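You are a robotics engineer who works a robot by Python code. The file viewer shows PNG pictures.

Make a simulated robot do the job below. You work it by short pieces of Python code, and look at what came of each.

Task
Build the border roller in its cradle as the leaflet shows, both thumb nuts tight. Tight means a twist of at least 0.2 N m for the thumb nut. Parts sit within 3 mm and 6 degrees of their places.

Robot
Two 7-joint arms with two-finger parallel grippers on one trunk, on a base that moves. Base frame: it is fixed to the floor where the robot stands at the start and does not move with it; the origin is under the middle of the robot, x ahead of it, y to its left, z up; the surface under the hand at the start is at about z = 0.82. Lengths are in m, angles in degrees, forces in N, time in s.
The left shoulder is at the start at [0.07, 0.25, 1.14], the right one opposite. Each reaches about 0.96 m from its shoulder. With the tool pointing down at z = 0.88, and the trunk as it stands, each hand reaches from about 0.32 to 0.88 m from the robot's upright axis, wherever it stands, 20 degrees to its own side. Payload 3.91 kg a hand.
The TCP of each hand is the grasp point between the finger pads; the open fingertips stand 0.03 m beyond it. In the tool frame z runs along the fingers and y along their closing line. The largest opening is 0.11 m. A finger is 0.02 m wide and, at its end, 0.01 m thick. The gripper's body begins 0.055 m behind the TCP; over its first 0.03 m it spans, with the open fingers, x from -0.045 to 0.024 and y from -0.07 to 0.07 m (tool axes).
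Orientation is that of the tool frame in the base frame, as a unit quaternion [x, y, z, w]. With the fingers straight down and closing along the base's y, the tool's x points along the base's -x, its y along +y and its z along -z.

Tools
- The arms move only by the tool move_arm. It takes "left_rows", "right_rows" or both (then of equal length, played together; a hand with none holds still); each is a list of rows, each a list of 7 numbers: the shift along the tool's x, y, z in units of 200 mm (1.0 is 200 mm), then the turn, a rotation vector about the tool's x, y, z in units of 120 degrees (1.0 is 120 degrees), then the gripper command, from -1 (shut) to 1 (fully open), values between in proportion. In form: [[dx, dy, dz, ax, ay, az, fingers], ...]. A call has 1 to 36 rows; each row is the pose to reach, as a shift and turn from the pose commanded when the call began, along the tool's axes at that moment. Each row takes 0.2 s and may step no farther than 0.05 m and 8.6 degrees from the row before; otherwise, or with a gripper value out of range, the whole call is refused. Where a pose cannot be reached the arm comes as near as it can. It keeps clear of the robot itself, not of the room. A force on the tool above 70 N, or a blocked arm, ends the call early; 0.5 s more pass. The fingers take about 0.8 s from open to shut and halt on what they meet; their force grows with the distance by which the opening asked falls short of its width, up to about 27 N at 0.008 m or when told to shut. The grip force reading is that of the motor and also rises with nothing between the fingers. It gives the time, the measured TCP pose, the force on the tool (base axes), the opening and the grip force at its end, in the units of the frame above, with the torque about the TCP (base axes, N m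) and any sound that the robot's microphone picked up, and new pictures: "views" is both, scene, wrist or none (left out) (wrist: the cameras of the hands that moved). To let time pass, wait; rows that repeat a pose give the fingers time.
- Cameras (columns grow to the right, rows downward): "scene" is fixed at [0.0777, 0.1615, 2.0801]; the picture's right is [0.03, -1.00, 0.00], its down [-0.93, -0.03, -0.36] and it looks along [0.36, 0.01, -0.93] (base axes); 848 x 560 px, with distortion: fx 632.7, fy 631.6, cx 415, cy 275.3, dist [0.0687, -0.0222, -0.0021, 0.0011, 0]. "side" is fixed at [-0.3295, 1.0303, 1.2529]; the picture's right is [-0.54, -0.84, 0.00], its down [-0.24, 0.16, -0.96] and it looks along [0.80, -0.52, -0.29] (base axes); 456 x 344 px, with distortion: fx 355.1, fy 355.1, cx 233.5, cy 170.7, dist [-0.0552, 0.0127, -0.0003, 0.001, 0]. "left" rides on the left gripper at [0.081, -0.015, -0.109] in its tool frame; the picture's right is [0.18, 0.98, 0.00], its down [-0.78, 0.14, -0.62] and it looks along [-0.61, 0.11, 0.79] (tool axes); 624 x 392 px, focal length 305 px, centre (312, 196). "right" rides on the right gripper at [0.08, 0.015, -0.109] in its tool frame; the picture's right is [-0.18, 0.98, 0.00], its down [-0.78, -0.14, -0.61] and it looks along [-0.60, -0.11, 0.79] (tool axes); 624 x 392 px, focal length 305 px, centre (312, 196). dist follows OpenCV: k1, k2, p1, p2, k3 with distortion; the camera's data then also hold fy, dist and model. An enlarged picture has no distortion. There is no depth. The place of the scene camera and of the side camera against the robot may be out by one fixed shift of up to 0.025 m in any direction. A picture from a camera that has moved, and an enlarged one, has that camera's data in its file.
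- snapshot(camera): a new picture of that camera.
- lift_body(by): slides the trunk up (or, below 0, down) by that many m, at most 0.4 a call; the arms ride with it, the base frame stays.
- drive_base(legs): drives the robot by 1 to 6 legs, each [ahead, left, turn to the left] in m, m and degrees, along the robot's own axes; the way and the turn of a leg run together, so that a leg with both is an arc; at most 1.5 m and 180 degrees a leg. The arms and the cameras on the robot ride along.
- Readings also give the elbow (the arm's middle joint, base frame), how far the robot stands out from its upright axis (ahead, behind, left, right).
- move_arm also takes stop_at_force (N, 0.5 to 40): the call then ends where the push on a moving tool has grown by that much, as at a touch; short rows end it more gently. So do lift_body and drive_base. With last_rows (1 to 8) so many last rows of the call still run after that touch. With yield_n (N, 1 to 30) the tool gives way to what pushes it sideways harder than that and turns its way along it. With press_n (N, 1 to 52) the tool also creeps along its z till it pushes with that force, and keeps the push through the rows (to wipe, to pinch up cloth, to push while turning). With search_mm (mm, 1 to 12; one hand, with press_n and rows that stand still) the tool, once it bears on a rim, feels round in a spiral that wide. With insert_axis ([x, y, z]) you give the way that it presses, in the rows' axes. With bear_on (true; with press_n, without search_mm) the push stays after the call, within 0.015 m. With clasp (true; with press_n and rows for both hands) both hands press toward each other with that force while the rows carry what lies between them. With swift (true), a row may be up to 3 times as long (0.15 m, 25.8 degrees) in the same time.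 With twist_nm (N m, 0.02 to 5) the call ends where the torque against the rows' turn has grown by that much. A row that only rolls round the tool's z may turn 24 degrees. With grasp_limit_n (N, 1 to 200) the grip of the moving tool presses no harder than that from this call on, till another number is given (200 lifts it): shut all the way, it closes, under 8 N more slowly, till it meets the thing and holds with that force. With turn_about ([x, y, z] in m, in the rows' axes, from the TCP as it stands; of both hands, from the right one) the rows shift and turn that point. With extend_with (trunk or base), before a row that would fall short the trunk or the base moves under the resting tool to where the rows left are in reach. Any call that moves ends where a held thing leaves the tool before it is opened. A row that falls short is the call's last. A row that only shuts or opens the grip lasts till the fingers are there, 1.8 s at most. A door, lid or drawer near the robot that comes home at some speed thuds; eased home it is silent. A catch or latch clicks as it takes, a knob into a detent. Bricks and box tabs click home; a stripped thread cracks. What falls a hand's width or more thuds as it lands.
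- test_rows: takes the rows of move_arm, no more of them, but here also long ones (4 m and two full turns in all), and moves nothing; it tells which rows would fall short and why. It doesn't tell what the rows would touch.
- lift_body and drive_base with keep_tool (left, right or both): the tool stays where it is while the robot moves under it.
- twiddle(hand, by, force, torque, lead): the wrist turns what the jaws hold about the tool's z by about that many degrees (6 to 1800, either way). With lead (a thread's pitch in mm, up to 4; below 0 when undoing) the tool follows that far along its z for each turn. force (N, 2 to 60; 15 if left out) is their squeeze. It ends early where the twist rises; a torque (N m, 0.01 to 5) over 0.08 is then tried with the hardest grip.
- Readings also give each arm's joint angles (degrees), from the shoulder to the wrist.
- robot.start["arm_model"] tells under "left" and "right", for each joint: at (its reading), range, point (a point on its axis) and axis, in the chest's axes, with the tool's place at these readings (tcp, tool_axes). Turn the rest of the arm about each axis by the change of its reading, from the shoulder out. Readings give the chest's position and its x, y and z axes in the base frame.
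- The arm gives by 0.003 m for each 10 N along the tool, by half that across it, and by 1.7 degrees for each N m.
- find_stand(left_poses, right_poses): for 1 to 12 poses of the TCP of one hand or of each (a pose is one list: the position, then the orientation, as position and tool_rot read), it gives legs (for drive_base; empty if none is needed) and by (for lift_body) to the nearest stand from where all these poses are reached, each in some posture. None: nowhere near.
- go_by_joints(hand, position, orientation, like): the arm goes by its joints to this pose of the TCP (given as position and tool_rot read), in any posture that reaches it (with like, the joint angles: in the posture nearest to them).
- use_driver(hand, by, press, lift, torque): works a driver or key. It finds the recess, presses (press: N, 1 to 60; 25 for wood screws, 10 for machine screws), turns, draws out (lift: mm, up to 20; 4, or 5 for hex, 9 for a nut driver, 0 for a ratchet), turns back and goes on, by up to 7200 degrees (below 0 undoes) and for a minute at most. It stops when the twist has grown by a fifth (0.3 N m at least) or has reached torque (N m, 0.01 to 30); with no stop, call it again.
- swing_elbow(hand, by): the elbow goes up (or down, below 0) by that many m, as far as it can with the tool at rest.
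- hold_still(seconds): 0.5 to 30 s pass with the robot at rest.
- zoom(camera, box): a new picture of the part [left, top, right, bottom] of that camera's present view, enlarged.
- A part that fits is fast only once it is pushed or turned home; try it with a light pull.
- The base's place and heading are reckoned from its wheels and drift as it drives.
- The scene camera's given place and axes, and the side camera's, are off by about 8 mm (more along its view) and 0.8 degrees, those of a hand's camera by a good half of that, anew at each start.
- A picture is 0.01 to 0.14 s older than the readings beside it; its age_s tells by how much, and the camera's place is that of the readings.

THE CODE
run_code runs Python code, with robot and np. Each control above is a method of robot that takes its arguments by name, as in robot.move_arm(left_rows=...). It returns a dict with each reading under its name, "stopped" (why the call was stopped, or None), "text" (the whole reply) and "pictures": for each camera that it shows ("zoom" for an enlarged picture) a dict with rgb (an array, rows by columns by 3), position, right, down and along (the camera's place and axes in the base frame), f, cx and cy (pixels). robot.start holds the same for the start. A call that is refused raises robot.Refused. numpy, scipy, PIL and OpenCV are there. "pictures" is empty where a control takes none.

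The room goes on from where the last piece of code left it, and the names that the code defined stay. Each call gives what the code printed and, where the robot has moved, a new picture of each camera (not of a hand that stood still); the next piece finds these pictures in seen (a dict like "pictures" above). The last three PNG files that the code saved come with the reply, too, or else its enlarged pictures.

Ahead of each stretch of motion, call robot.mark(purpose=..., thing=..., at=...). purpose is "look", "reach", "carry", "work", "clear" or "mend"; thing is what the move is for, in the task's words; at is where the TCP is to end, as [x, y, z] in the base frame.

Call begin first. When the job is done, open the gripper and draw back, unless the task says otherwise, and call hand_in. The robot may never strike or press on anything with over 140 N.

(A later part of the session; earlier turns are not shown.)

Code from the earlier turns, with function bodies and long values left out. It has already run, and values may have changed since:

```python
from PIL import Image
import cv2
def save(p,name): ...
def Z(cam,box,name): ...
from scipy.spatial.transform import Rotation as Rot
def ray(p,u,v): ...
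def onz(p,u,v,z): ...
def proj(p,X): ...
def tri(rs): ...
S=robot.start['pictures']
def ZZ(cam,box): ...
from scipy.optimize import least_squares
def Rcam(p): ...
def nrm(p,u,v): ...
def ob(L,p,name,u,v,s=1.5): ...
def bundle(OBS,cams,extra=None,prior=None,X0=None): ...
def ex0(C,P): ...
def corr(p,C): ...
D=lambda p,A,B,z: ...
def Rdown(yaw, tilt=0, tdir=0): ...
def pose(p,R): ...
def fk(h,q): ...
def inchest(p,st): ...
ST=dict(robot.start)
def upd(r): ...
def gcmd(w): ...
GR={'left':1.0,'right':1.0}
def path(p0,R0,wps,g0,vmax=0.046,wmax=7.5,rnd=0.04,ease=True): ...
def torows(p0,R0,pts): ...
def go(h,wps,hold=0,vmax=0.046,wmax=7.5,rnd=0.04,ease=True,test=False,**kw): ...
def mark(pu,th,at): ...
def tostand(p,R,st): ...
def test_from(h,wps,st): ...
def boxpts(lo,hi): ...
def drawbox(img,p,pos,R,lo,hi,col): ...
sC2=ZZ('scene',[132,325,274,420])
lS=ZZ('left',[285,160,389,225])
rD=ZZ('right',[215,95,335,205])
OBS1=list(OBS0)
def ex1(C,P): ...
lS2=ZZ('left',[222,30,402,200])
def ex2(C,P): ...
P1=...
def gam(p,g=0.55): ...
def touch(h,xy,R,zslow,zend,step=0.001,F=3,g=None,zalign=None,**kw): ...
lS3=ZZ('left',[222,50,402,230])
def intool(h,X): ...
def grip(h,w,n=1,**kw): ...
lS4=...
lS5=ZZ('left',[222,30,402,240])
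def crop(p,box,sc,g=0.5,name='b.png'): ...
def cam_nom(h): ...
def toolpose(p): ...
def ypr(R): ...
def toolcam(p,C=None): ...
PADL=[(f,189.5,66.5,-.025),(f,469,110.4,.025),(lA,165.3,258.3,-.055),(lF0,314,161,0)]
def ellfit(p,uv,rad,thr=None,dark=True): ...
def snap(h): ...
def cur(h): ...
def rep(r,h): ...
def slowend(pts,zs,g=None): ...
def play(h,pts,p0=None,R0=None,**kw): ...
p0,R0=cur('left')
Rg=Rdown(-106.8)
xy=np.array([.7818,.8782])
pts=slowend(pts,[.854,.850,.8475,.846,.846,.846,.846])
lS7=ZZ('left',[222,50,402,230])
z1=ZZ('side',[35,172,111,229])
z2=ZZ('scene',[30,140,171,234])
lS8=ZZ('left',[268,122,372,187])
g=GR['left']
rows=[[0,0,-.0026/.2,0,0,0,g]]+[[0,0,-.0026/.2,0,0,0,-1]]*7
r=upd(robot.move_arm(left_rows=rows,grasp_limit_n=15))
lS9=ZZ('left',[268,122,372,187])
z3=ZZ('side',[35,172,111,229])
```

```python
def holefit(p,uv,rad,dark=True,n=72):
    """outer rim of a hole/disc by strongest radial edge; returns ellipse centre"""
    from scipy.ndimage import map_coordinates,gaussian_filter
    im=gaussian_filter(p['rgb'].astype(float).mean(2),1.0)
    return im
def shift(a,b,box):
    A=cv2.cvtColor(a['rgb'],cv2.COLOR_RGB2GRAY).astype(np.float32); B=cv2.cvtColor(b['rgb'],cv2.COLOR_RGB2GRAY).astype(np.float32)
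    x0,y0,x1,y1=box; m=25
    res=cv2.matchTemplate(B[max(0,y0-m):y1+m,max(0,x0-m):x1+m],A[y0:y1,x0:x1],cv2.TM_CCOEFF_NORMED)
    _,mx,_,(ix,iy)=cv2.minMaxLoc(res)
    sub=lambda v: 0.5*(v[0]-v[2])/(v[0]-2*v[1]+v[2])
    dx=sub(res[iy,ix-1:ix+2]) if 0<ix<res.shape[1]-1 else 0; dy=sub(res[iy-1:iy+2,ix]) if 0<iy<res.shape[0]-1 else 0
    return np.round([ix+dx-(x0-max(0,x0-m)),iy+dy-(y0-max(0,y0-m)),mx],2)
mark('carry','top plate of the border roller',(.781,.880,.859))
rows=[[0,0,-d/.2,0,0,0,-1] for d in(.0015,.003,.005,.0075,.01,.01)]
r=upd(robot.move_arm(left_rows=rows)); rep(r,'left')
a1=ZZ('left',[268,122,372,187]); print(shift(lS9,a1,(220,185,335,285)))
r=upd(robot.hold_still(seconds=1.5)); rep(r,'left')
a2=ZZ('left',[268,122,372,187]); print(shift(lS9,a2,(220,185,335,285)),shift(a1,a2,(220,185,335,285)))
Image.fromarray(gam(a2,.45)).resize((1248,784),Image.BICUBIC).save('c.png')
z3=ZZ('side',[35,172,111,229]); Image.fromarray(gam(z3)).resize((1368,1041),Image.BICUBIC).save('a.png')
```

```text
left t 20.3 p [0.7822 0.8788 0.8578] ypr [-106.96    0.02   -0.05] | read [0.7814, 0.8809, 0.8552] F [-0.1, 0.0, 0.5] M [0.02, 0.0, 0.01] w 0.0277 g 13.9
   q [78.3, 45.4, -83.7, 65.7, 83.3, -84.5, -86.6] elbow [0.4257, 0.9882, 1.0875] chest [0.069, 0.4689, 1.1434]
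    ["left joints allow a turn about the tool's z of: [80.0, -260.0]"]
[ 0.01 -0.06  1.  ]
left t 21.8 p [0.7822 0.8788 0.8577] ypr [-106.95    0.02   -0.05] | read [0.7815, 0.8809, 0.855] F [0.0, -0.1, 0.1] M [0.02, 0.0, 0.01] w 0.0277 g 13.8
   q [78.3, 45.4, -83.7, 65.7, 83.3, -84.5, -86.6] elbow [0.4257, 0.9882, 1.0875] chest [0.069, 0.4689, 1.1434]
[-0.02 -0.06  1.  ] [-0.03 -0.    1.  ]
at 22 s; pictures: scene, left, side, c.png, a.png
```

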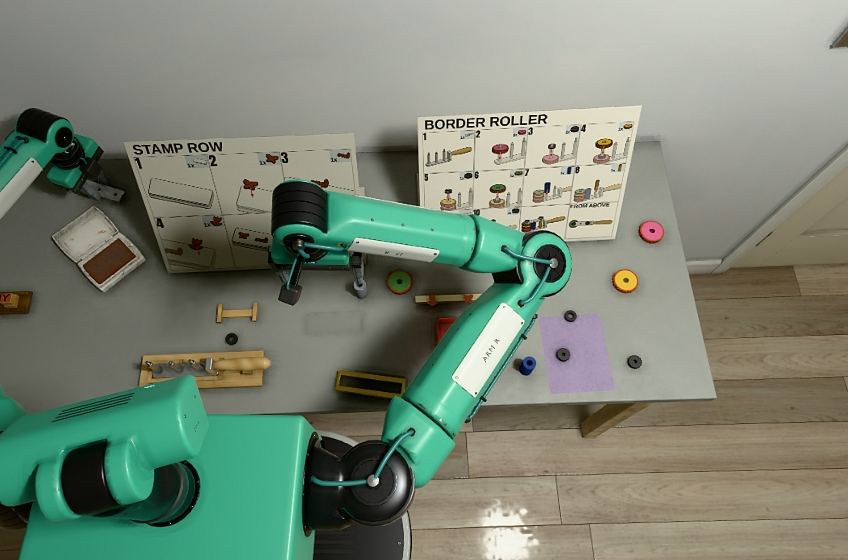

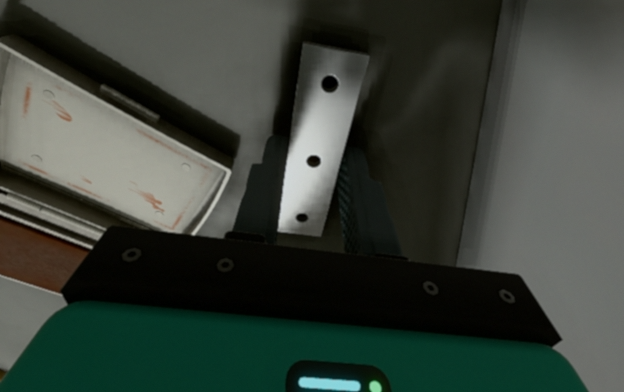

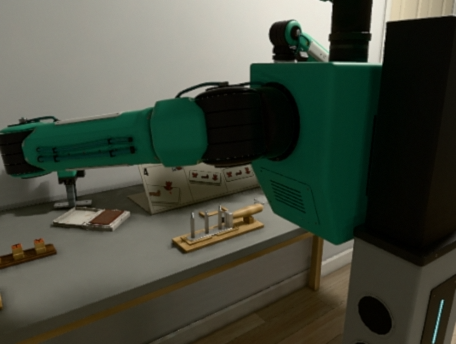

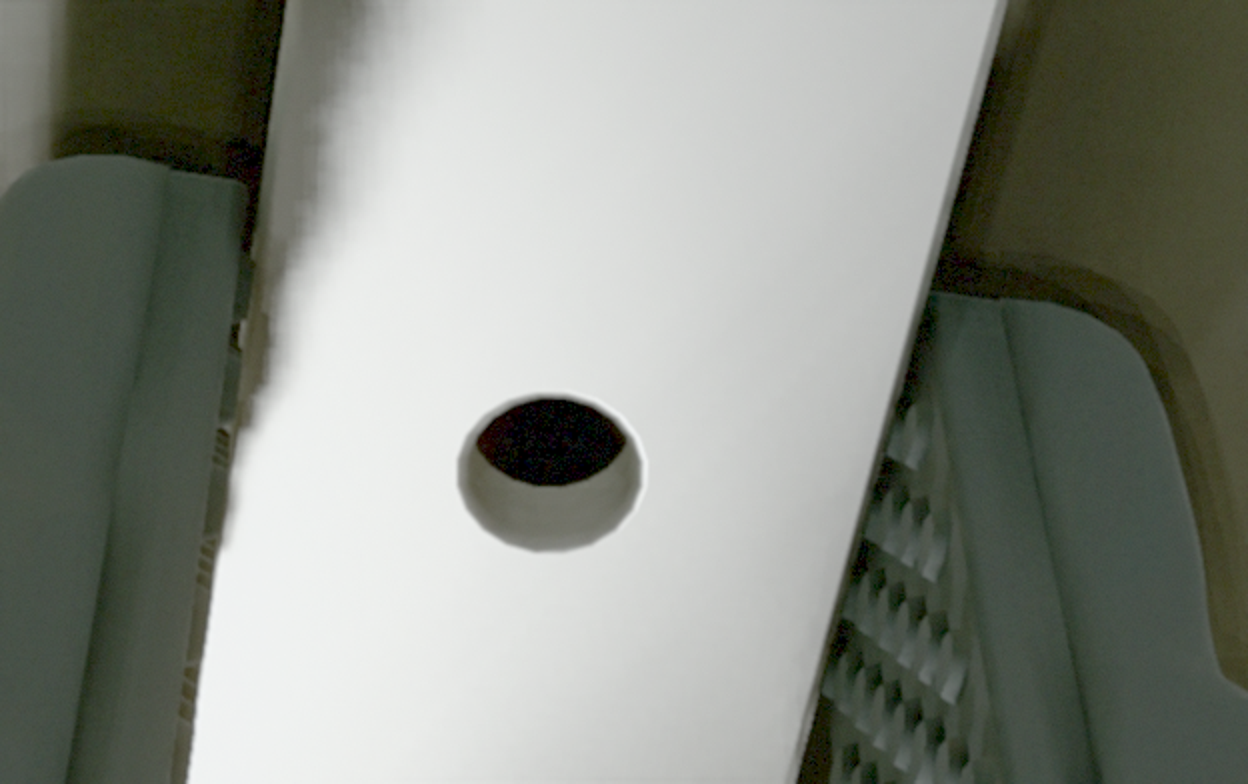

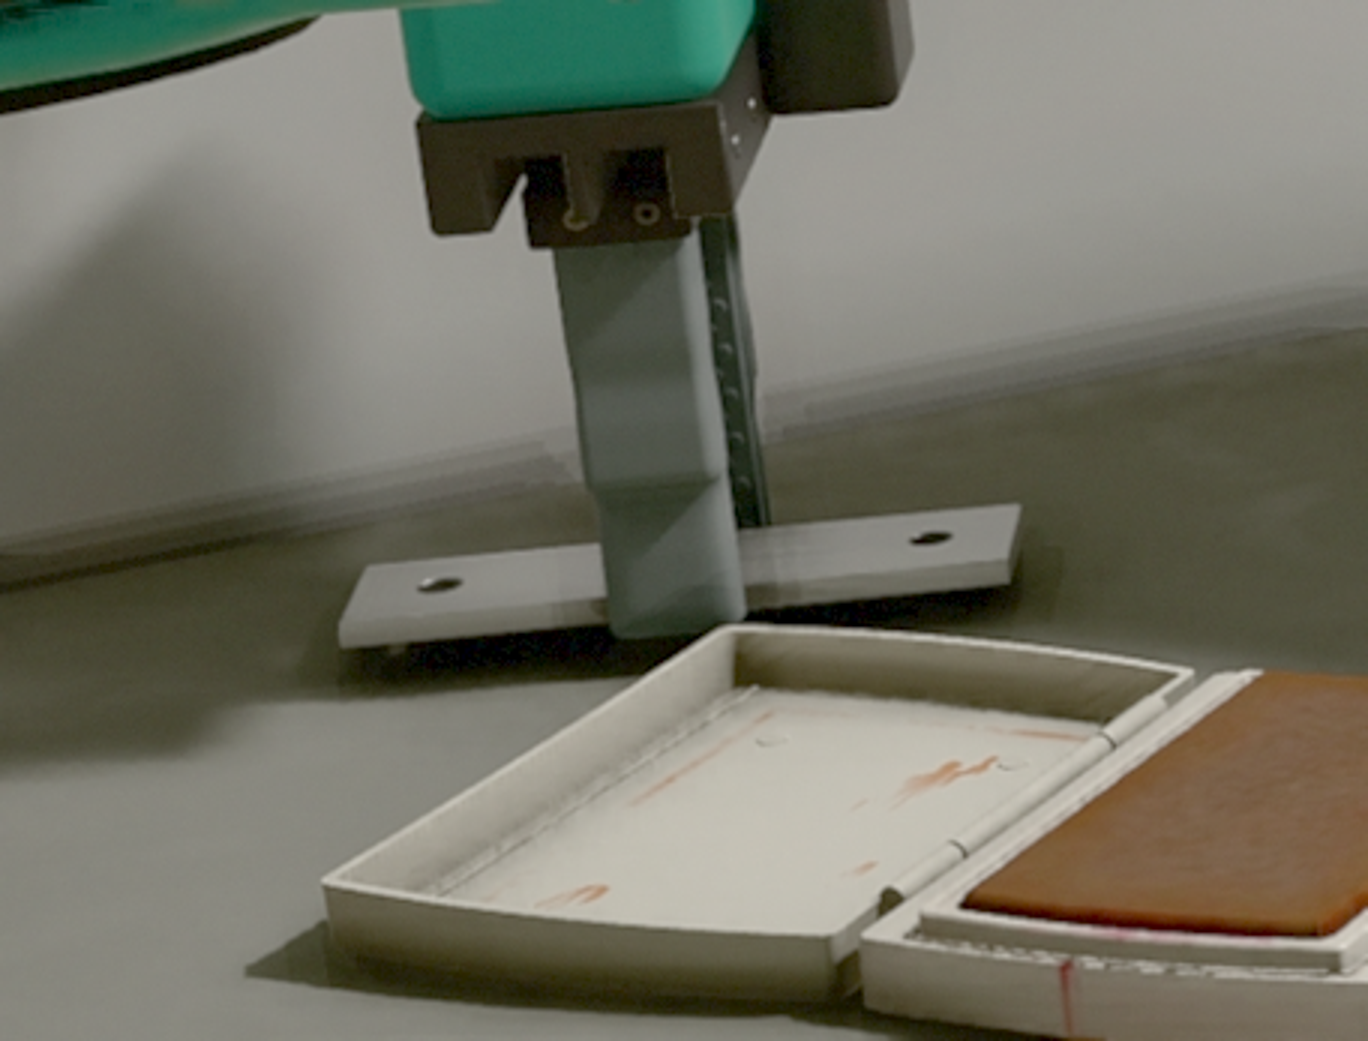

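```python
p,R=cur('left')
mark('carry','top plate of the border roller',(.72,.875,.94))
r=go('left',[(p+[0,0,.05],None,None),((.72,.875,.94),Rdown(-109),None)],vmax=.022)
a3=ZZ('left',[268,122,372,187]); print(shift(lS9,a3,(220,185,335,285)))
```

```text
left t 23.8 p [0.7181 0.8763 0.9409] ypr [-108.73   -0.28   -0.02] | read [0.7174, 0.8792, 0.9388] F [0.0, 0.1, -0.8] M [0.01, 0.0, 0.01] w 0.0277 g 13.3
   q [83.8, 55.4, -82.4, 84.2, 85.9, -91.8, -80.1] elbow [0.3779, 1.0379, 1.1212] chest [0.0697, 0.4688, 1.1427]
    ["left joints allow a turn about the tool's z of: [90.0, -250.0]"]
[0.05 0.11 0.97]
at 24 s; pictures: scene, left, side, 108_zoom.png
```

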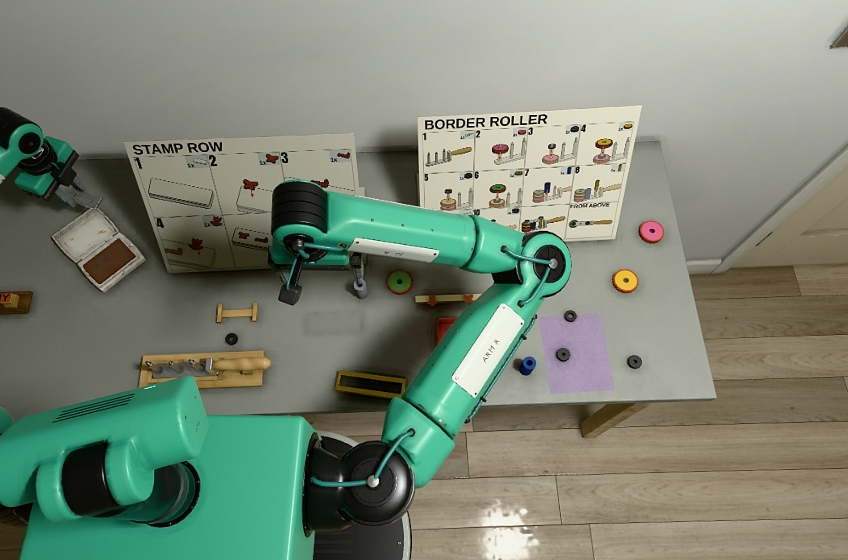

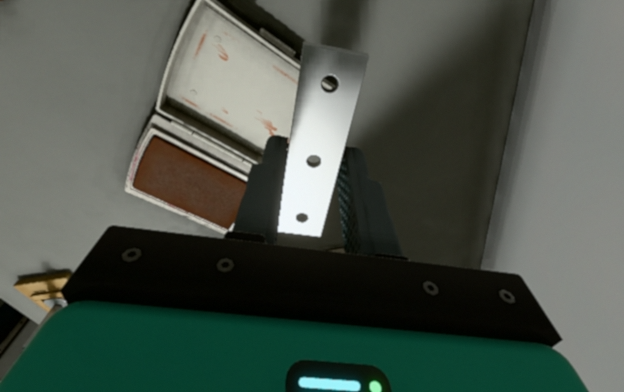

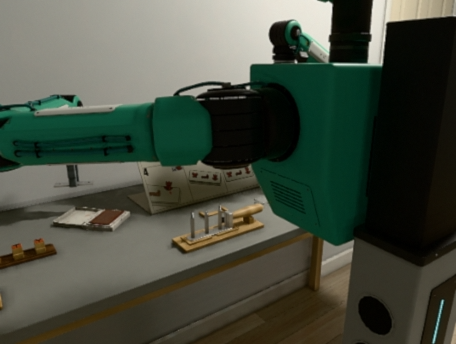

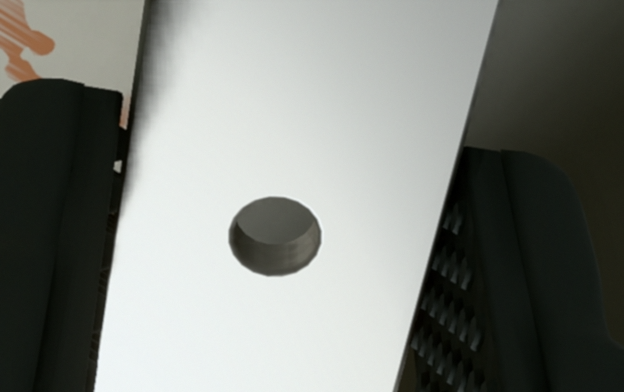

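```python
mark('reach','pink wheel',(.703,-.333,.85))
r=upd(robot.drive_base(legs=[[-0.08,-0.134,25]])); print(r['text'])
a3=ZZ('left',[268,122,372,187]); print(shift(lS9,a3,(220,185,335,285)))
rA0=snap('right'); lA0=snap('left'); print(toolpose(rA0)[0],ypr(toolpose(rA0)[1]))
```

```text
time_s: 25.9
left_position: [0.4226, 0.975, 0.9398]
left_tool_rot: [0.66, 0.751, 0.004, 0.001]
left_contact_force: [-0.5, 0.6, -1.2]
left_moment: [0.03, 0.01, -0.01]
left_width: 0.0277
left_grip_force: 13.3
left_joint angles: [83.8, 55.4, -82.3, 84.1, 85.9, -91.8, -80.2]
left_elbow: [0.0497, 0.9683, 1.1181]
right_position: [0.4368, 0.366, 1.1352]
right_tool_rot: [-0.224, 0.975, -0.001, -0.001]
right_contact_force: [-0.1, -0.7, -0.3]
right_moment: [-0.01, 0.0, 0.0]
right_width: 0.1101
right_grip_force: 0.1
right_joint angles: [91.8, 37.1, -58.5, 125.8, -68.4, 115.0, -86.0]
right_elbow: [0.5831, 0.0635, 1.1666]
trunk travel left (down, up): [-0.578, 0.362]
robot x, y, heading: [0.016, 0.3242, 25.7]
stands out: [0.713, 0.29, 0.642, 0.559]
chest position: [0.0183, 0.3234, 1.1421]
chest axes: [[0.8999, 0.436, -0.0037], [-0.436, 0.8999, -0.0006], [0.0031, 0.0022, 1.0]]
[-0.53  0.13  0.93]
[0.4374 0.3676 1.134 ] [25.92 -0.01 -0.07]
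at 26 s; pictures: scene, right, left, side, 111_zoom.png
```

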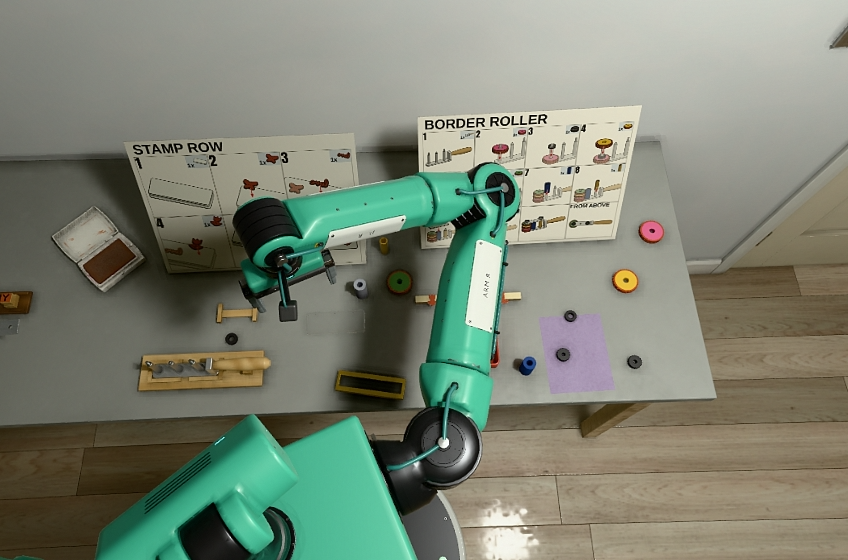

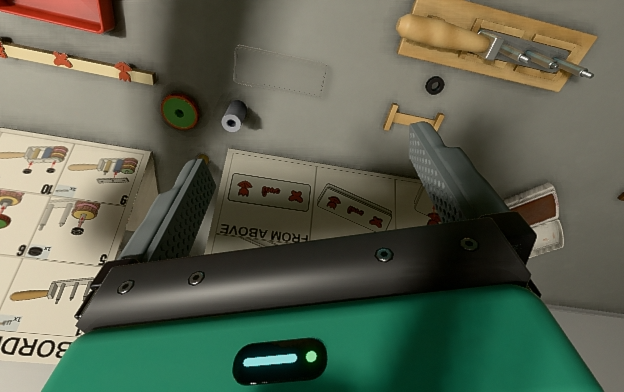

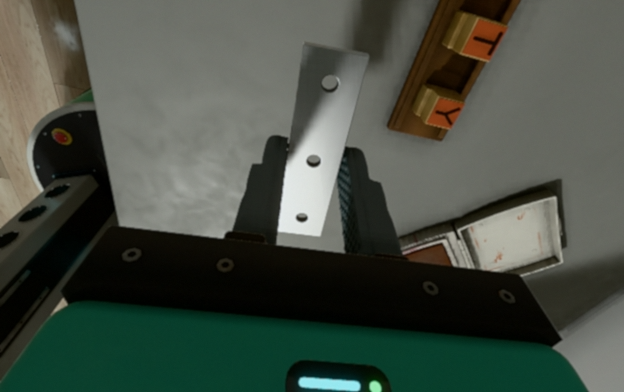

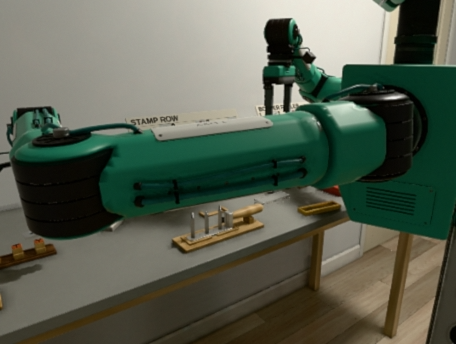

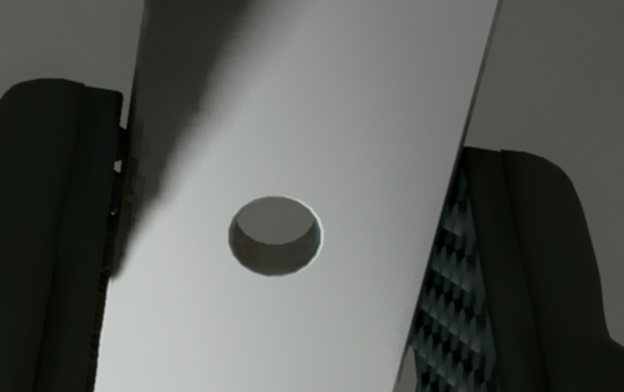

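```python
rF=ZZ('right',[490,20,600,105]); Image.fromarray(gam(rF,.7)).resize((1248,784),Image.BICUBIC).save('a.png')
rG=ZZ('right',[150,85,260,165]); save(rG,'b.png')
rH=ZZ('right',[375,65,479,135]); Image.fromarray(gam(rH,.7)).save('c.png')
rPadL=ZZ('right',[150,125,254,190]); rPadR=ZZ('right',[370,95,474,160])
sC3=ZZ('scene',[132,325,274,420])
```

```text
at 26 s; pictures: a.png, b.png, c.png
```

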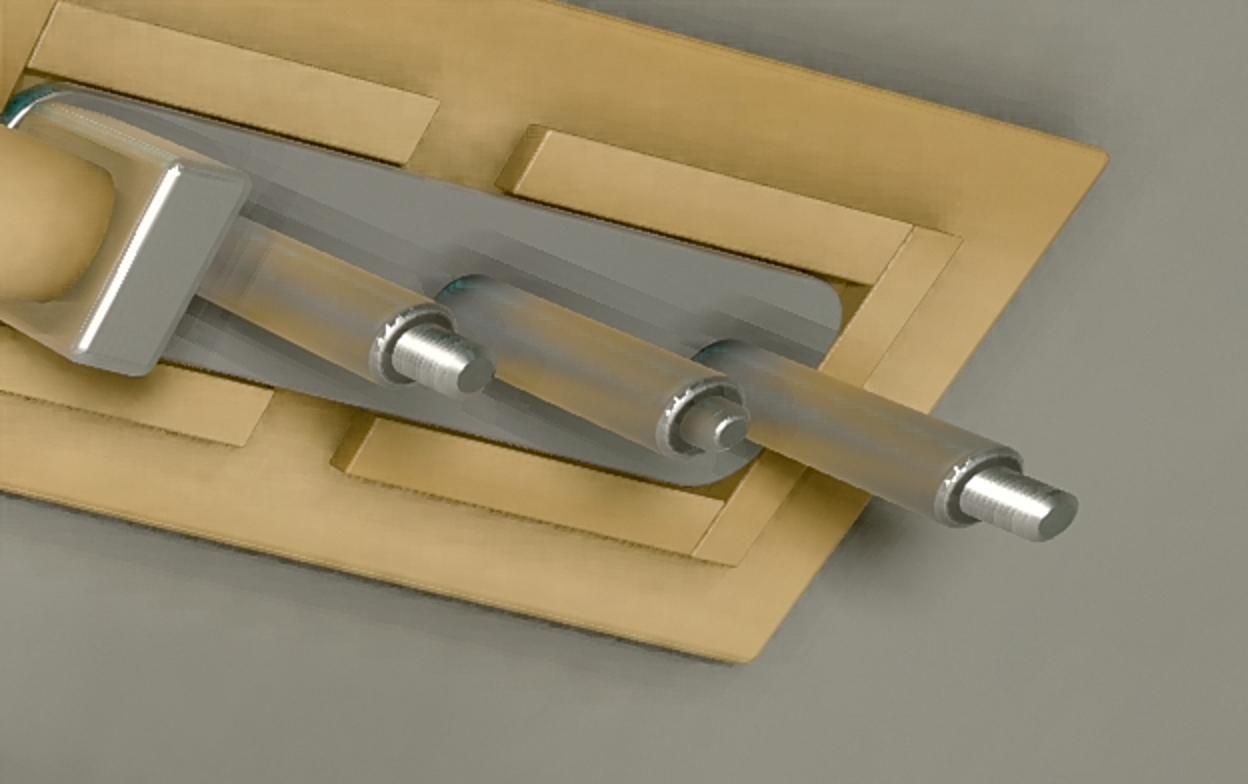

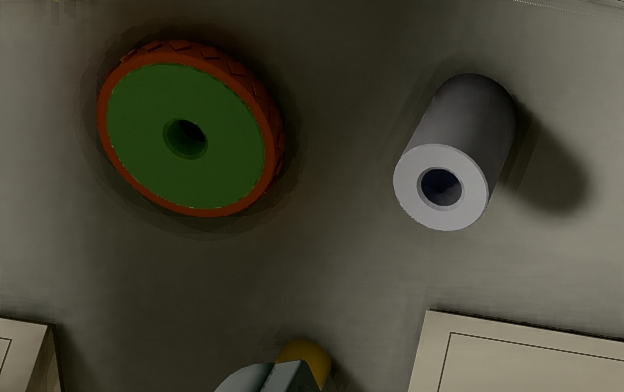

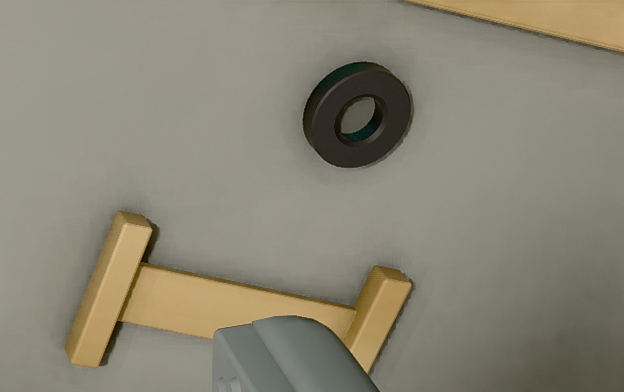

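```python
Image.fromarray(gam(rPadL,.6)).save('a.png'); Image.fromarray(gam(rPadR,.6)).save('b.png'); save(rD,'c.png')
```

```text
at 26 s; pictures: a.png, b.png, c.png
```

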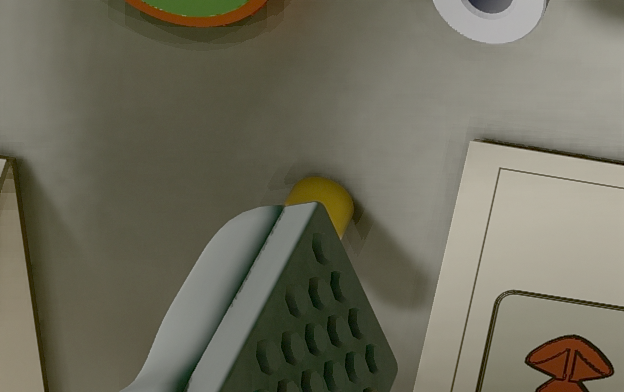

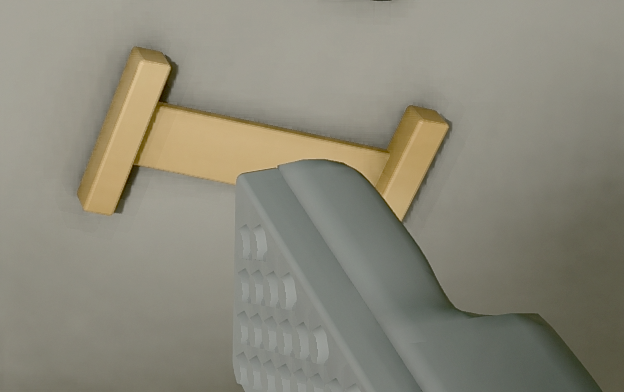

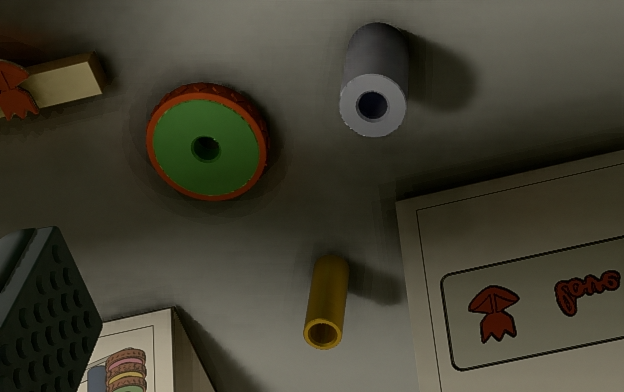

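```python
def stand_of(o,mapping): return mapping.get(tuple(np.round(o[1],4)),'A')
STAND={}
for p in (S['left'],S['right']): STAND[tuple(np.round(p['position'],4))]='0'
for p in (lS,lS2,rD,lS3,lS4,lS5,lS7): STAND[tuple(np.round(p['position'],4))]='B'
OBS=list(OBS1)
for a in [(rF,'post3',472/2,376/2),(rF,'post2',731/2,432/2),(rF,'post1',1057/2,516/2),(rG,'green',185,139),(rG,'grey',440,188),(rG,'stBR',426,311),(rH,'spB',359,120),
          (rD,'green',206,148),(rD,'grey',372,105),(rD,'brass',322,333),(rD,'stBR',396,202),(rD,'bdBL',173,308),(lS3,'h1',349,61),(lS3,'h2',314.5,234),(lS3,'h3',291,358),
          (rF,'crFL',1108/2,153/2),(rF,'crBL',750/2,660/2),(sC2,'crBL',73,180),(sC2,'crBR',779,154),(sC2,'crFR',771,360)][:-2]: ob(OBS,*a,s=2.0)
PADS=[(p,u,v,y) for p,u,v,y in PADL]+[(rPadL,321,201,-.055),(rPadR,237,174,.055)]
OFF={'left':np.array([1.0,-0.7,2.0])*1e-3,'right':np.array([0.6,-1.4,-1.1])*1e-3}
HOBS=[]   # hand-frame observations: (picture,u,v,name)
def bundle2(OBS,extra,X0=None,verbose=True,C0_=None):
    cams=['scene','side','left','right']; prior=dict(scene=(0.015,0.6),side=(0.015,0.6),left=(0.003,0.35),right=(0.003,0.35))
    names=sorted({o[5] for o in OBS}); ni={n:i for i,n in enumerate(names)}
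    keys=sorted({(o[0],)+tuple(np.round(o[1],4)) for o in OBS if o[0] in('left','right')}); ki={k:i for i,k in enumerate(keys)}
    init=[]
    for n in names:
        rs=[(o[1],(lambda d:d/np.linalg.norm(d))(o[2]@np.r_[o[3],1])) for o in OBS if o[5]==n]
        init.append(X0[n] if X0 and n in X0 else tri(rs)[0] if len(rs)>1 else rs[0][0]+rs[0][1]*(0.83-rs[0][0][2])/rs[0][1][2])
    ci=np.array([cams.index(o[0]) for o in OBS]); vi=np.array([ki.get((o[0],)+tuple(np.round(o[1],4)),-1) for o in OBS])
    si=np.array([{'0':0,'B':1,'A':2}[stand_of(o,STAND)] if o[0] in('left','right') else 2 for o in OBS])
    pi=np.array([ni[o[5]] for o in OBS]); POS=np.array([o[1] for o in OBS]); RR=np.array([o[2] for o in OBS]); XY=np.array([o[3] for o in OBS]); SS=np.array([o[4] for o in OBS])
    nv=len(keys); 
    def un(x): return x[:24].reshape(4,6),x[24:30].reshape(2,3),x[30:30+6*nv].reshape(nv,6),x[30+6*nv:].reshape(-1,3)
    def res(x):
        C,Dr,V,P=un(x); Dr3=np.vstack([Dr,np.zeros(3)])[si]; V=np.vstack([V,np.zeros(6)]); v=V[vi]
        X=P[pi]-[0,.3,0]; X=Rot.from_rotvec(np.c_[0*Dr3[:,:2],Dr3[:,2]]).apply(X)+[0,.3,0]+np.c_[Dr3[:,:2],0*Dr3[:,0]]
        X=np.einsum('nji,nj->ni',RR,X-POS)-C[ci,:3]-v[:,:3]
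        X=Rot.from_rotvec(C[ci,3:]+v[:,3:]).inv().apply(X)
        out=[((X[:,:2]/X[:,2:]-XY)/SS[:,None]).ravel()]
        for i,c in enumerate(cams): out+=[C[i,:3]/prior[c][0],C[i,3:]/np.radians(prior[c][1])]
        out+=[(Dr/[.004,.004,np.radians(.4)]).ravel(),(V[:-1]/np.r_[[.0006]*3,[np.radians(.1)]*3]).ravel()]
        Cd={c:C[i] for i,c in enumerate(cams)}
        for p,u,vv,y in PADS:
            q=toolcam(p,Cd); Xp=np.array([.009,y+np.sign(y)*.0003,.0285])+OFF[p['cam']]
            out.append((proj(q,Xp)-[u,vv])/p['f']*.15/.0008)
        out.append(np.array(extra(Cd,{n:P[i] for n,i in ni.items()})))
        return np.concatenate(out)
    x0=np.r_[np.zeros(30+6*nv),np.ravel(init)]
    if C0_: x0[:24]=np.ravel([C0_[c] for c in cams])
    r=least_squares(res,x0,x_scale=0.001,loss='soft_l1',f_scale=2,max_nfev=60)
    C,Dr,V,P=un(r.x); C={c:C[i] for i,c in enumerate(cams)}; P={n:P[i] for n,i in ni.items()}
    if verbose:
        for c in C: print(c,C[c][:3],np.degrees(C[c][3:]))
        print('drift',Dr[:,:2],np.degrees(Dr[:,2]))
        e=r.fun[:2*len(OBS)].reshape(-1,2); print('rms',e.std(),[(OBS[i][0],OBS[i][5],np.round(e[i],1)) for i in np.where(np.abs(e).max(1)>1.2)[0]])
    return C,P,r
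def ex3(C,P): return ex2(C,P)+[(P['h2'][2]-.8238)/.0006]
C2,P2,r=bundle2(OBS,ex3,P1)
for n in P2: print(n,P2[n])
```

```text
scene [0.003  0.0058 0.0075] [ 1.1694 -0.2543  0.1608]
side [0.0128 0.012  0.0014] [-0.0188 -0.0024 -0.3355]
left [-0.0003 -0.0012  0.0008] [ 0.085  -0.3871  0.1934]
right [ 0.0004  0.0015 -0.0079] [-0.0154  0.3317  0.1633]
drift [[-0.0006 -0.0009]
 [-0.0014  0.0012]] [-0.1832 -0.4904]
rms 0.3949161727025429 [('scene', 'stBL', array([0.8, 3.3]))]
bdBL [0.6565 0.1672 0.8227]
bdBR [ 0.6892 -0.2518  0.8226]
blue [ 0.3952 -0.0479  0.871 ]
brass [0.6506 0.2468 0.8703]
crBL [0.4034 0.7203 0.8252]
crFL [0.3462 0.4943 1.0794]
green [0.575  0.2111 0.8301]
grey [0.5501 0.2905 0.8708]
h1 [0.8174 0.9258 0.8238]
h2 [0.8064 0.8872 0.8237]
h3 [0.7957 0.8489 0.8237]
nut1 [ 0.4261 -0.1235  0.8297]
nut2 [ 0.4148 -0.2633  0.8297]
pink [ 0.7071 -0.3298  0.8301]
post1 [0.3706 0.6778 0.8995]
post2 [0.3734 0.6378 0.8928]
post3 [0.3759 0.5979 0.8995]
spA [ 0.5101 -0.1442  0.8257]
spB [0.4432 0.5497 0.8257]
stBL [0.5879 0.7053 0.8228]
stBR [0.6186 0.2844 0.8226]
stTL [0.7361 0.7151 1.0822]
yellow [ 0.5896 -0.2635  0.8301]
at 26 s; pictures: none, as the robot has not moved
```

```python
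def gridbox(lo,hi,s=.006):
    g=[np.linspace(lo[k],hi[k],max(2,int((hi[k]-lo[k])/s)+1)) for k in range(3)]
    return np.array(np.meshgrid(*g)).reshape(3,-1).T
def handpts(h,w):
    sg=1 if h=='right' else -1
    P=[gridbox((-.024,-max(.06,w/2+.016),-.075),(.024,max(.06,w/2+.016),-.055)),gridbox((-.023,-.057,-.108),(.023,.057,-.075)),gridbox((-.045,-.02,-.12),(-.02,.02,-.068))]
    g=gridbox((-.036,-.036,-.15),(.036,.036,-.105)); P.append(g[np.hypot(g[:,0],g[:,1])<.037])
    g=gridbox((-.06,)*3,(.06,)*3,.01); P.append(g[np.linalg.norm(g,axis=1)<.06]+[0,0,-.19])
    P.append(gridbox((-.02,)*3,(.02,)*3)+[.09,.016*sg,-.12]); P.append(gridbox((.03,-.01,-.135),(.08,.02,-.115)))
    for s in(1,-1):
        P.append(gridbox((-.01,w/2,.008),(.01,w/2+.01,.03),.004)*[1,s,1]); P.append(gridbox((-.011,w/2,-.055),(.011,w/2+.016,.008),.005)*[1,s,1])
    return np.vstack(P)
def rect(a,b):
    a=np.array(a);b=np.array(b);u=(b-a)/np.linalg.norm(b-a);n=np.array([-u[1],u[0],0]); n=n if n[0]>0 else -n
    v=n*.5+np.array([0,0,.866]); return a,u,np.linalg.norm(b-a),v,.30
LEAF=[rect(P2['bdBL'],P2['bdBR']),rect(P2['stBL'],P2['stBR'])]
def dleaf(X):
    ds=[]
    for a,u,L,v,H in LEAF:
        Y=X-a; s=np.clip(Y@u,0,L); t=np.clip(Y@v,0,H); ds.append(np.linalg.norm(Y-np.outer(s,u)-np.outer(t,v),axis=1).min())
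    return np.array(ds)
def clear(h,p,R,w): return dleaf(R.apply(handpts(h,w))+p)
print(LEAF[1][0]+LEAF[1][3]*.3)
for y in(-50,-60,-70,-80,-90): print('pink',y,clear('right',[.707,-.330,.851],Rdown(y),.068),clear('right',[.707,-.330,.92],Rdown(y),.068),'yellow',clear('right',[.59,-.2635,.851],Rdown(y),.068))
for y in(-100,-86,-70,-45,0,30): print('green',y,clear('right',[.575,.211,.851],Rdown(y),.068))
for y in range(-180,61,15): print('brass',y,clear('right',[.6506,.2468,.878],Rdown(y),.032),clear('right',[.6506,.2468,.93],Rdown(y),.032))
```

```text
[0.7375 0.7162 1.0826]
pink -50 [0.025  0.5121] [0.0417 0.5171] yellow [0.0565 0.4605]
pink -60 [0.0319 0.506 ] [0.0425 0.5099] yellow [0.0539 0.4509]
pink -70 [0.0403 0.504 ] [0.0456 0.5067] yellow [0.0528 0.445 ]
pink -80 [0.0295 0.5061] [0.0523 0.5076] yellow [0.0537 0.4432]
pink -90 [0.0156 0.5097] [0.0501 0.5122] yellow [0.0532 0.4455]
green -100 [0.0466 0.0529]
green -86 [0.0517 0.0562]
green -70 [0.0616 0.0477]
green -45 [0.0789 0.0389]
green 0 [0.0715 0.0446]
green 30 [0.0515 0.0645]
brass -180 [0.0354 0.0054] [0.037  0.0149]
brass -165 [0.0355 0.0063] [0.0569 0.0152]
brass -150 [0.0382 0.0005] [0.0536 0.0003]
brass -135 [0.0392 0.0002] [0.0575 0.0003]
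brass -120 [0.0353 0.0003] [0.0562 0.0009]
brass -105 [0.0393 0.0003] [0.0538 0.0177]
brass -90 [0.0514 0.0144] [0.0597 0.0204]
brass -75 [0.0541 0.0064] [0.072  0.0101]
brass -60 [0.0559 0.0002] [0.0729 0.014 ]
brass -45 [0.0578 0.0007] [0.0745 0.0138]
brass -30 [0.0544 0.0003] [0.0687 0.0102]
brass -15 [0.0517 0.0002] [0.0642 0.0146]
brass 0 [0.0423 0.0054] [0.0617 0.0149]
brass 15 [0.0355 0.0063] [0.0569 0.0154]
brass 30 [0.0382 0.0065] [0.0536 0.0196]
brass 45 [0.0392 0.012 ] [0.0575 0.0255]
brass 60 [0.0353 0.0112] [0.0562 0.0296]
at 26 s; pictures: none, as the robot has not moved
```

```python
LOG={'left':[],'right':[]}
def cur(h):
    """mean of the reading and the camera's own data, in the camera-based hand frame"""
    p,R=toolpose(snap(h)); pr=np.array(ST[h+'_position'])-R.apply(OFF[h]); return (p+pr)/2,R
def chk(h,pts,w):
    print('leaflet clearance',np.min([clear(h,p,R,w) for p,R,g in pts],axis=0))
wps=[((.53,-.05,1.06),Rdown(-30),gcmd(.085)),((.68,-.32,.98),Rdown(-68),gcmd(.07)),((.707,-.330,.92),Rdown(-70),gcmd(.07))]
pts=go('right',wps,test=True,rnd=.1); chk('right',pts,.09)
mark('reach','pink wheel',(.707,-.330,.852))
r=go('right',wps,rnd=.1)
rp1=ZZ('right',[232,40,392,170]); save(rp1,'a.png')
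```

```text
20 every row is in reach
leaflet clearance [0.045  0.2409]
right t 31.2 p [ 0.7079 -0.3344  0.9217] ypr [-69.78  -0.08   0.04] | read [0.7069, -0.3351, 0.923] F [0.1, -0.6, -0.2] M [0.02, -0.01, -0.01] w 0.0697 g 0.1
   q [81.1, 95.1, -87.7, 57.4, -85.6, 84.7, -122.1] elbow [0.3438, -0.2444, 1.1417] chest [0.0184, 0.3205, 1.1432]
    ["right joints allow a turn about the tool's z of: [290.0, -50.0]"]
at 31 s; pictures: scene, right, side, a.png
```

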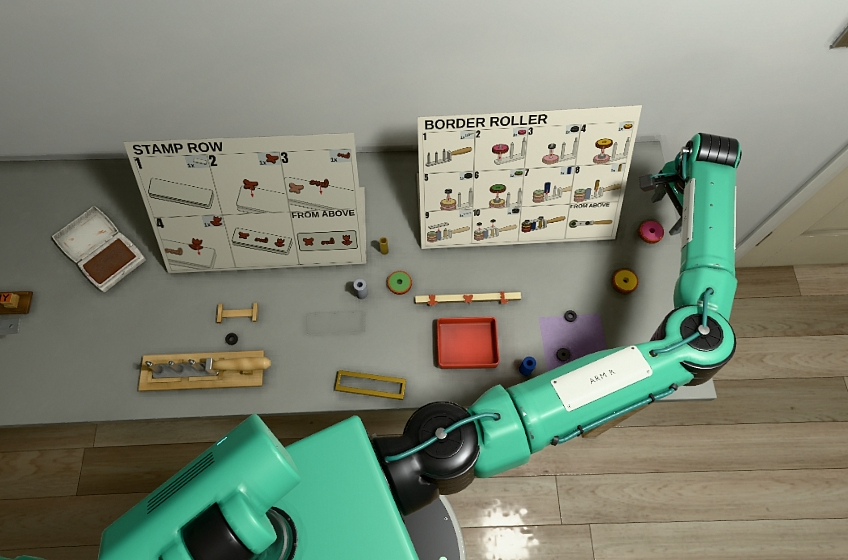

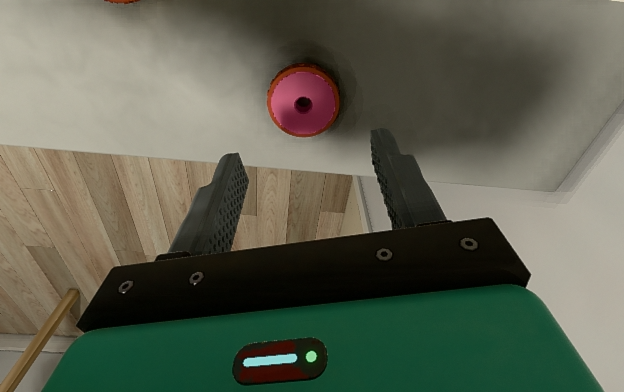

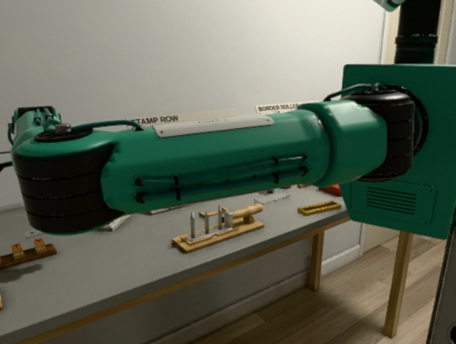

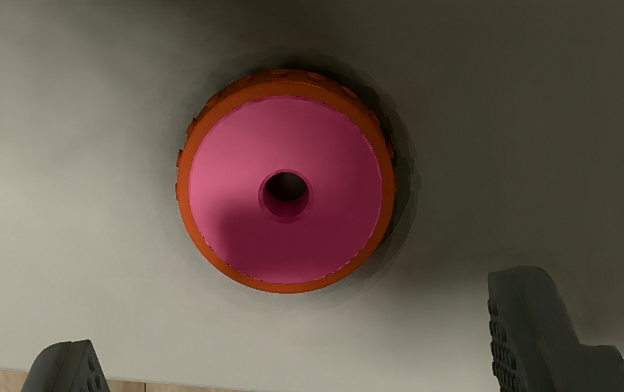

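```python
from scipy.ndimage import map_coordinates,gaussian_filter
def projN(p,X):
    X=np.array(X,float)-np.array(p['position']); z=X@np.array(p['along'])
    return np.stack([p['cx']+p['f']*(X@np.array(p['right']))/z,p['cy']+p['f']*(X@np.array(p['down']))/z],-1)
def fitcirc(p,c,r,band,feat=None,sign=0,angs=None,fixr=False,it=2,sig=1.0):
    """circle in the plane z=c[2] of the picture's frame; edge by strongest radial change"""
    im=p['rgb'].astype(float); im=np.sqrt(im)*16 if feat is None else feat(im)[...,None]
    im=np.stack([gaussian_filter(im[...,k],sig) for k in range(im.shape[2])],-1)
    c=np.array(c,float); th=np.radians(np.arange(0,360,3.) if angs is None else np.array(angs,float))
    U=np.c_[np.cos(th),np.sin(th),0*th]
    for k in range(it):
        rr=np.linspace(r-band,r+band,81); X=c+U[:,None,:]*rr[None,:,None]; uv=projN(p,X)
        pr=np.stack([map_coordinates(im[...,j],[uv[...,1],uv[...,0]],order=1,mode='nearest') for j in range(im.shape[2])],-1)
        g=np.gradient(pr,axis=1); g=np.linalg.norm(g,axis=2) if sign==0 else sign*g.sum(2)
        j=g.argmax(1); E=X[np.arange(len(th)),j][:,:2]; w=g.max(1); w=np.clip(w/np.median(w),0,1)*((j>0)&(j<80))
        fn=lambda x:(np.linalg.norm(E-x[:2],axis=1)-(r if fixr else x[2]))*w*1e3
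        s=least_squares(fn,np.r_[c[:2],r],loss='cauchy',f_scale=.12,x_scale=1e-3); c[:2]=s.x[:2]
        if not fixr: r=s.x[2]
        band*=0.6
    return c,r,float(np.median(np.abs(s.fun))),E
def show(p,circs=(),pts=(),name='a.png',sc=2,g=.6):
    img=cv2.resize(gam(p,g),None,fx=sc,fy=sc,interpolation=cv2.INTER_CUBIC)
    for c,r,col in circs:
        th=np.radians(np.arange(0,360,5.)); uv=(projN(p,np.array(c)+r*np.c_[np.cos(th),np.sin(th),0*th])+.5)*sc-.5
        for q in uv: cv2.circle(img,(int(round(q[0])),int(round(q[1]))),1,col,-1)
    for X,col in pts:
        q=(projN(p,np.array(X))+.5)*sc-.5; cv2.drawMarker(img,(int(round(q[0])),int(round(q[1]))),col,cv2.MARKER_CROSS,14,1)
    Image.fromarray(img).save(name)
CC=C2
q=corr(rp1,CC); c0=onz(q,286,195,.830)
c,rr,e,E=fitcirc(q,c0,.0225,.0015,feat=lambda im:im[...,2]/(im.sum(2)+10)*400,sign=-1); print(c,rr,e,P2['pink'])
c2,r2,e2,E=fitcirc(q,c,.0063,.0008); print(c2,r2,e2)
show(q,[(c,rr,(0,255,0)),(c2,r2,(0,255,255))])
uv=projN(q,c); ob(OBS,rp1,'pink',*uv,s=1.0)
PADS+=[(rp1,90,340,-.035),(rp1,488,272,.035)]
C2,P2,r=bundle2(OBS,ex3,P2,C0_=C2); CC=C2; print(P2['pink'],onz(corr(rp1,CC),*uv,.830))
```

```text
[ 0.7028 -0.3302  0.83  ] 0.022524473450095193 0.05159566271846615 [ 0.7071 -0.3298  0.8301]
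[ 0.7025 -0.3308  0.83  ] 0.006110093411777642 0.04996400266235149
scene [0.0032 0.0055 0.0075] [ 1.0888 -0.2582  0.3221]
side [0.0105 0.0114 0.001 ] [-0.0458  0.1552 -0.3005]
left [-0.0003 -0.0011  0.0008] [ 0.0986 -0.4081  0.2606]
right [ 0.0004  0.0018 -0.0081] [0.1181 0.3044 0.2734]
drift [[ 0.0006 -0.0013]
 [-0.001   0.0012]] [-0.1219 -0.431 ]
rms 0.3976242865005624 [('scene', 'stBL', array([0.8, 3.3]))]
[ 0.703  -0.3297  0.8305] [ 0.7029 -0.3299  0.83  ]
at 31 s; pictures: a.png
```

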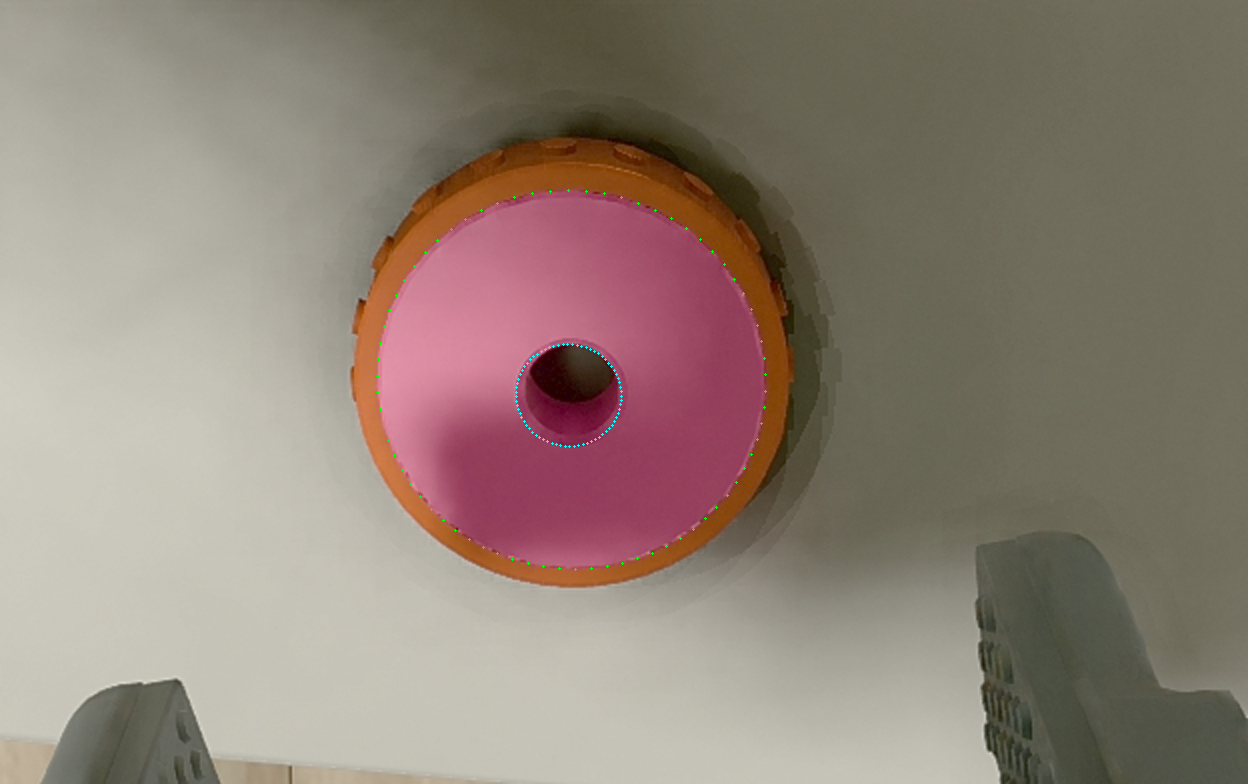

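```python
ZT=0.8487   # hand height at which the right fingertips touch the table
def down_to(h,xy,z,R,w=None,align=.035,vmax=.03):
    p0,R0=cur(h); o=R.apply(OFF[h]); xy=np.array(xy[:2])-o[:2]; g=GR[h] if w is None else gcmd(w)
    pts=path(p0,R0,[(np.r_[xy,min(z+align,p0[2]-.005)],R,g),(np.r_[xy,z+.003],R,g)],GR[h],vmax=vmax,rnd=.015)
    pts=slowend(pts,[z]); return pts,p0,R0
pts,p0,R0=down_to('right',P2['pink'],ZT+.0013,Rdown(-70),.066)
r=play('right',pts,p0,R0)
def held(h,name='a.png',box=None):
    p=ZZ(h,box or [242,100,382,200]); return p
rp2=held('right'); q=toolcam(rp2,CC)
c,rr,e,E=fitcirc(q,[0.0006,-.0014,.0176],.0225,.003,feat=lambda im:im[...,2]/(im.sum(2)+10)*400,sign=-1,it=3); print(c,rr,e)
show(q,[(c,rr,(0,255,0))])
```

```text
right t 32.4 p [ 0.7021 -0.3276  0.849 ] ypr [-70.41   0.02   0.18] | read [0.7006, -0.3293, 0.8507] F [0.7, -0.6, 2.7] M [-0.04, -0.06, -0.05] w 0.0655 g 0.1
   q [74.4, 93.9, -94.8, 58.0, -77.8, 73.4, -121.4] elbow [0.355, -0.2395, 1.1424] chest [0.0182, 0.3207, 1.1433]
    ["right joints allow a turn about the tool's z of: [290.0, -50.0]"]
[-0.0008 -0.0006  0.0176] 0.023364558659266444 0.08838102836413418
at 32 s; pictures: scene, right, side, a.png
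```

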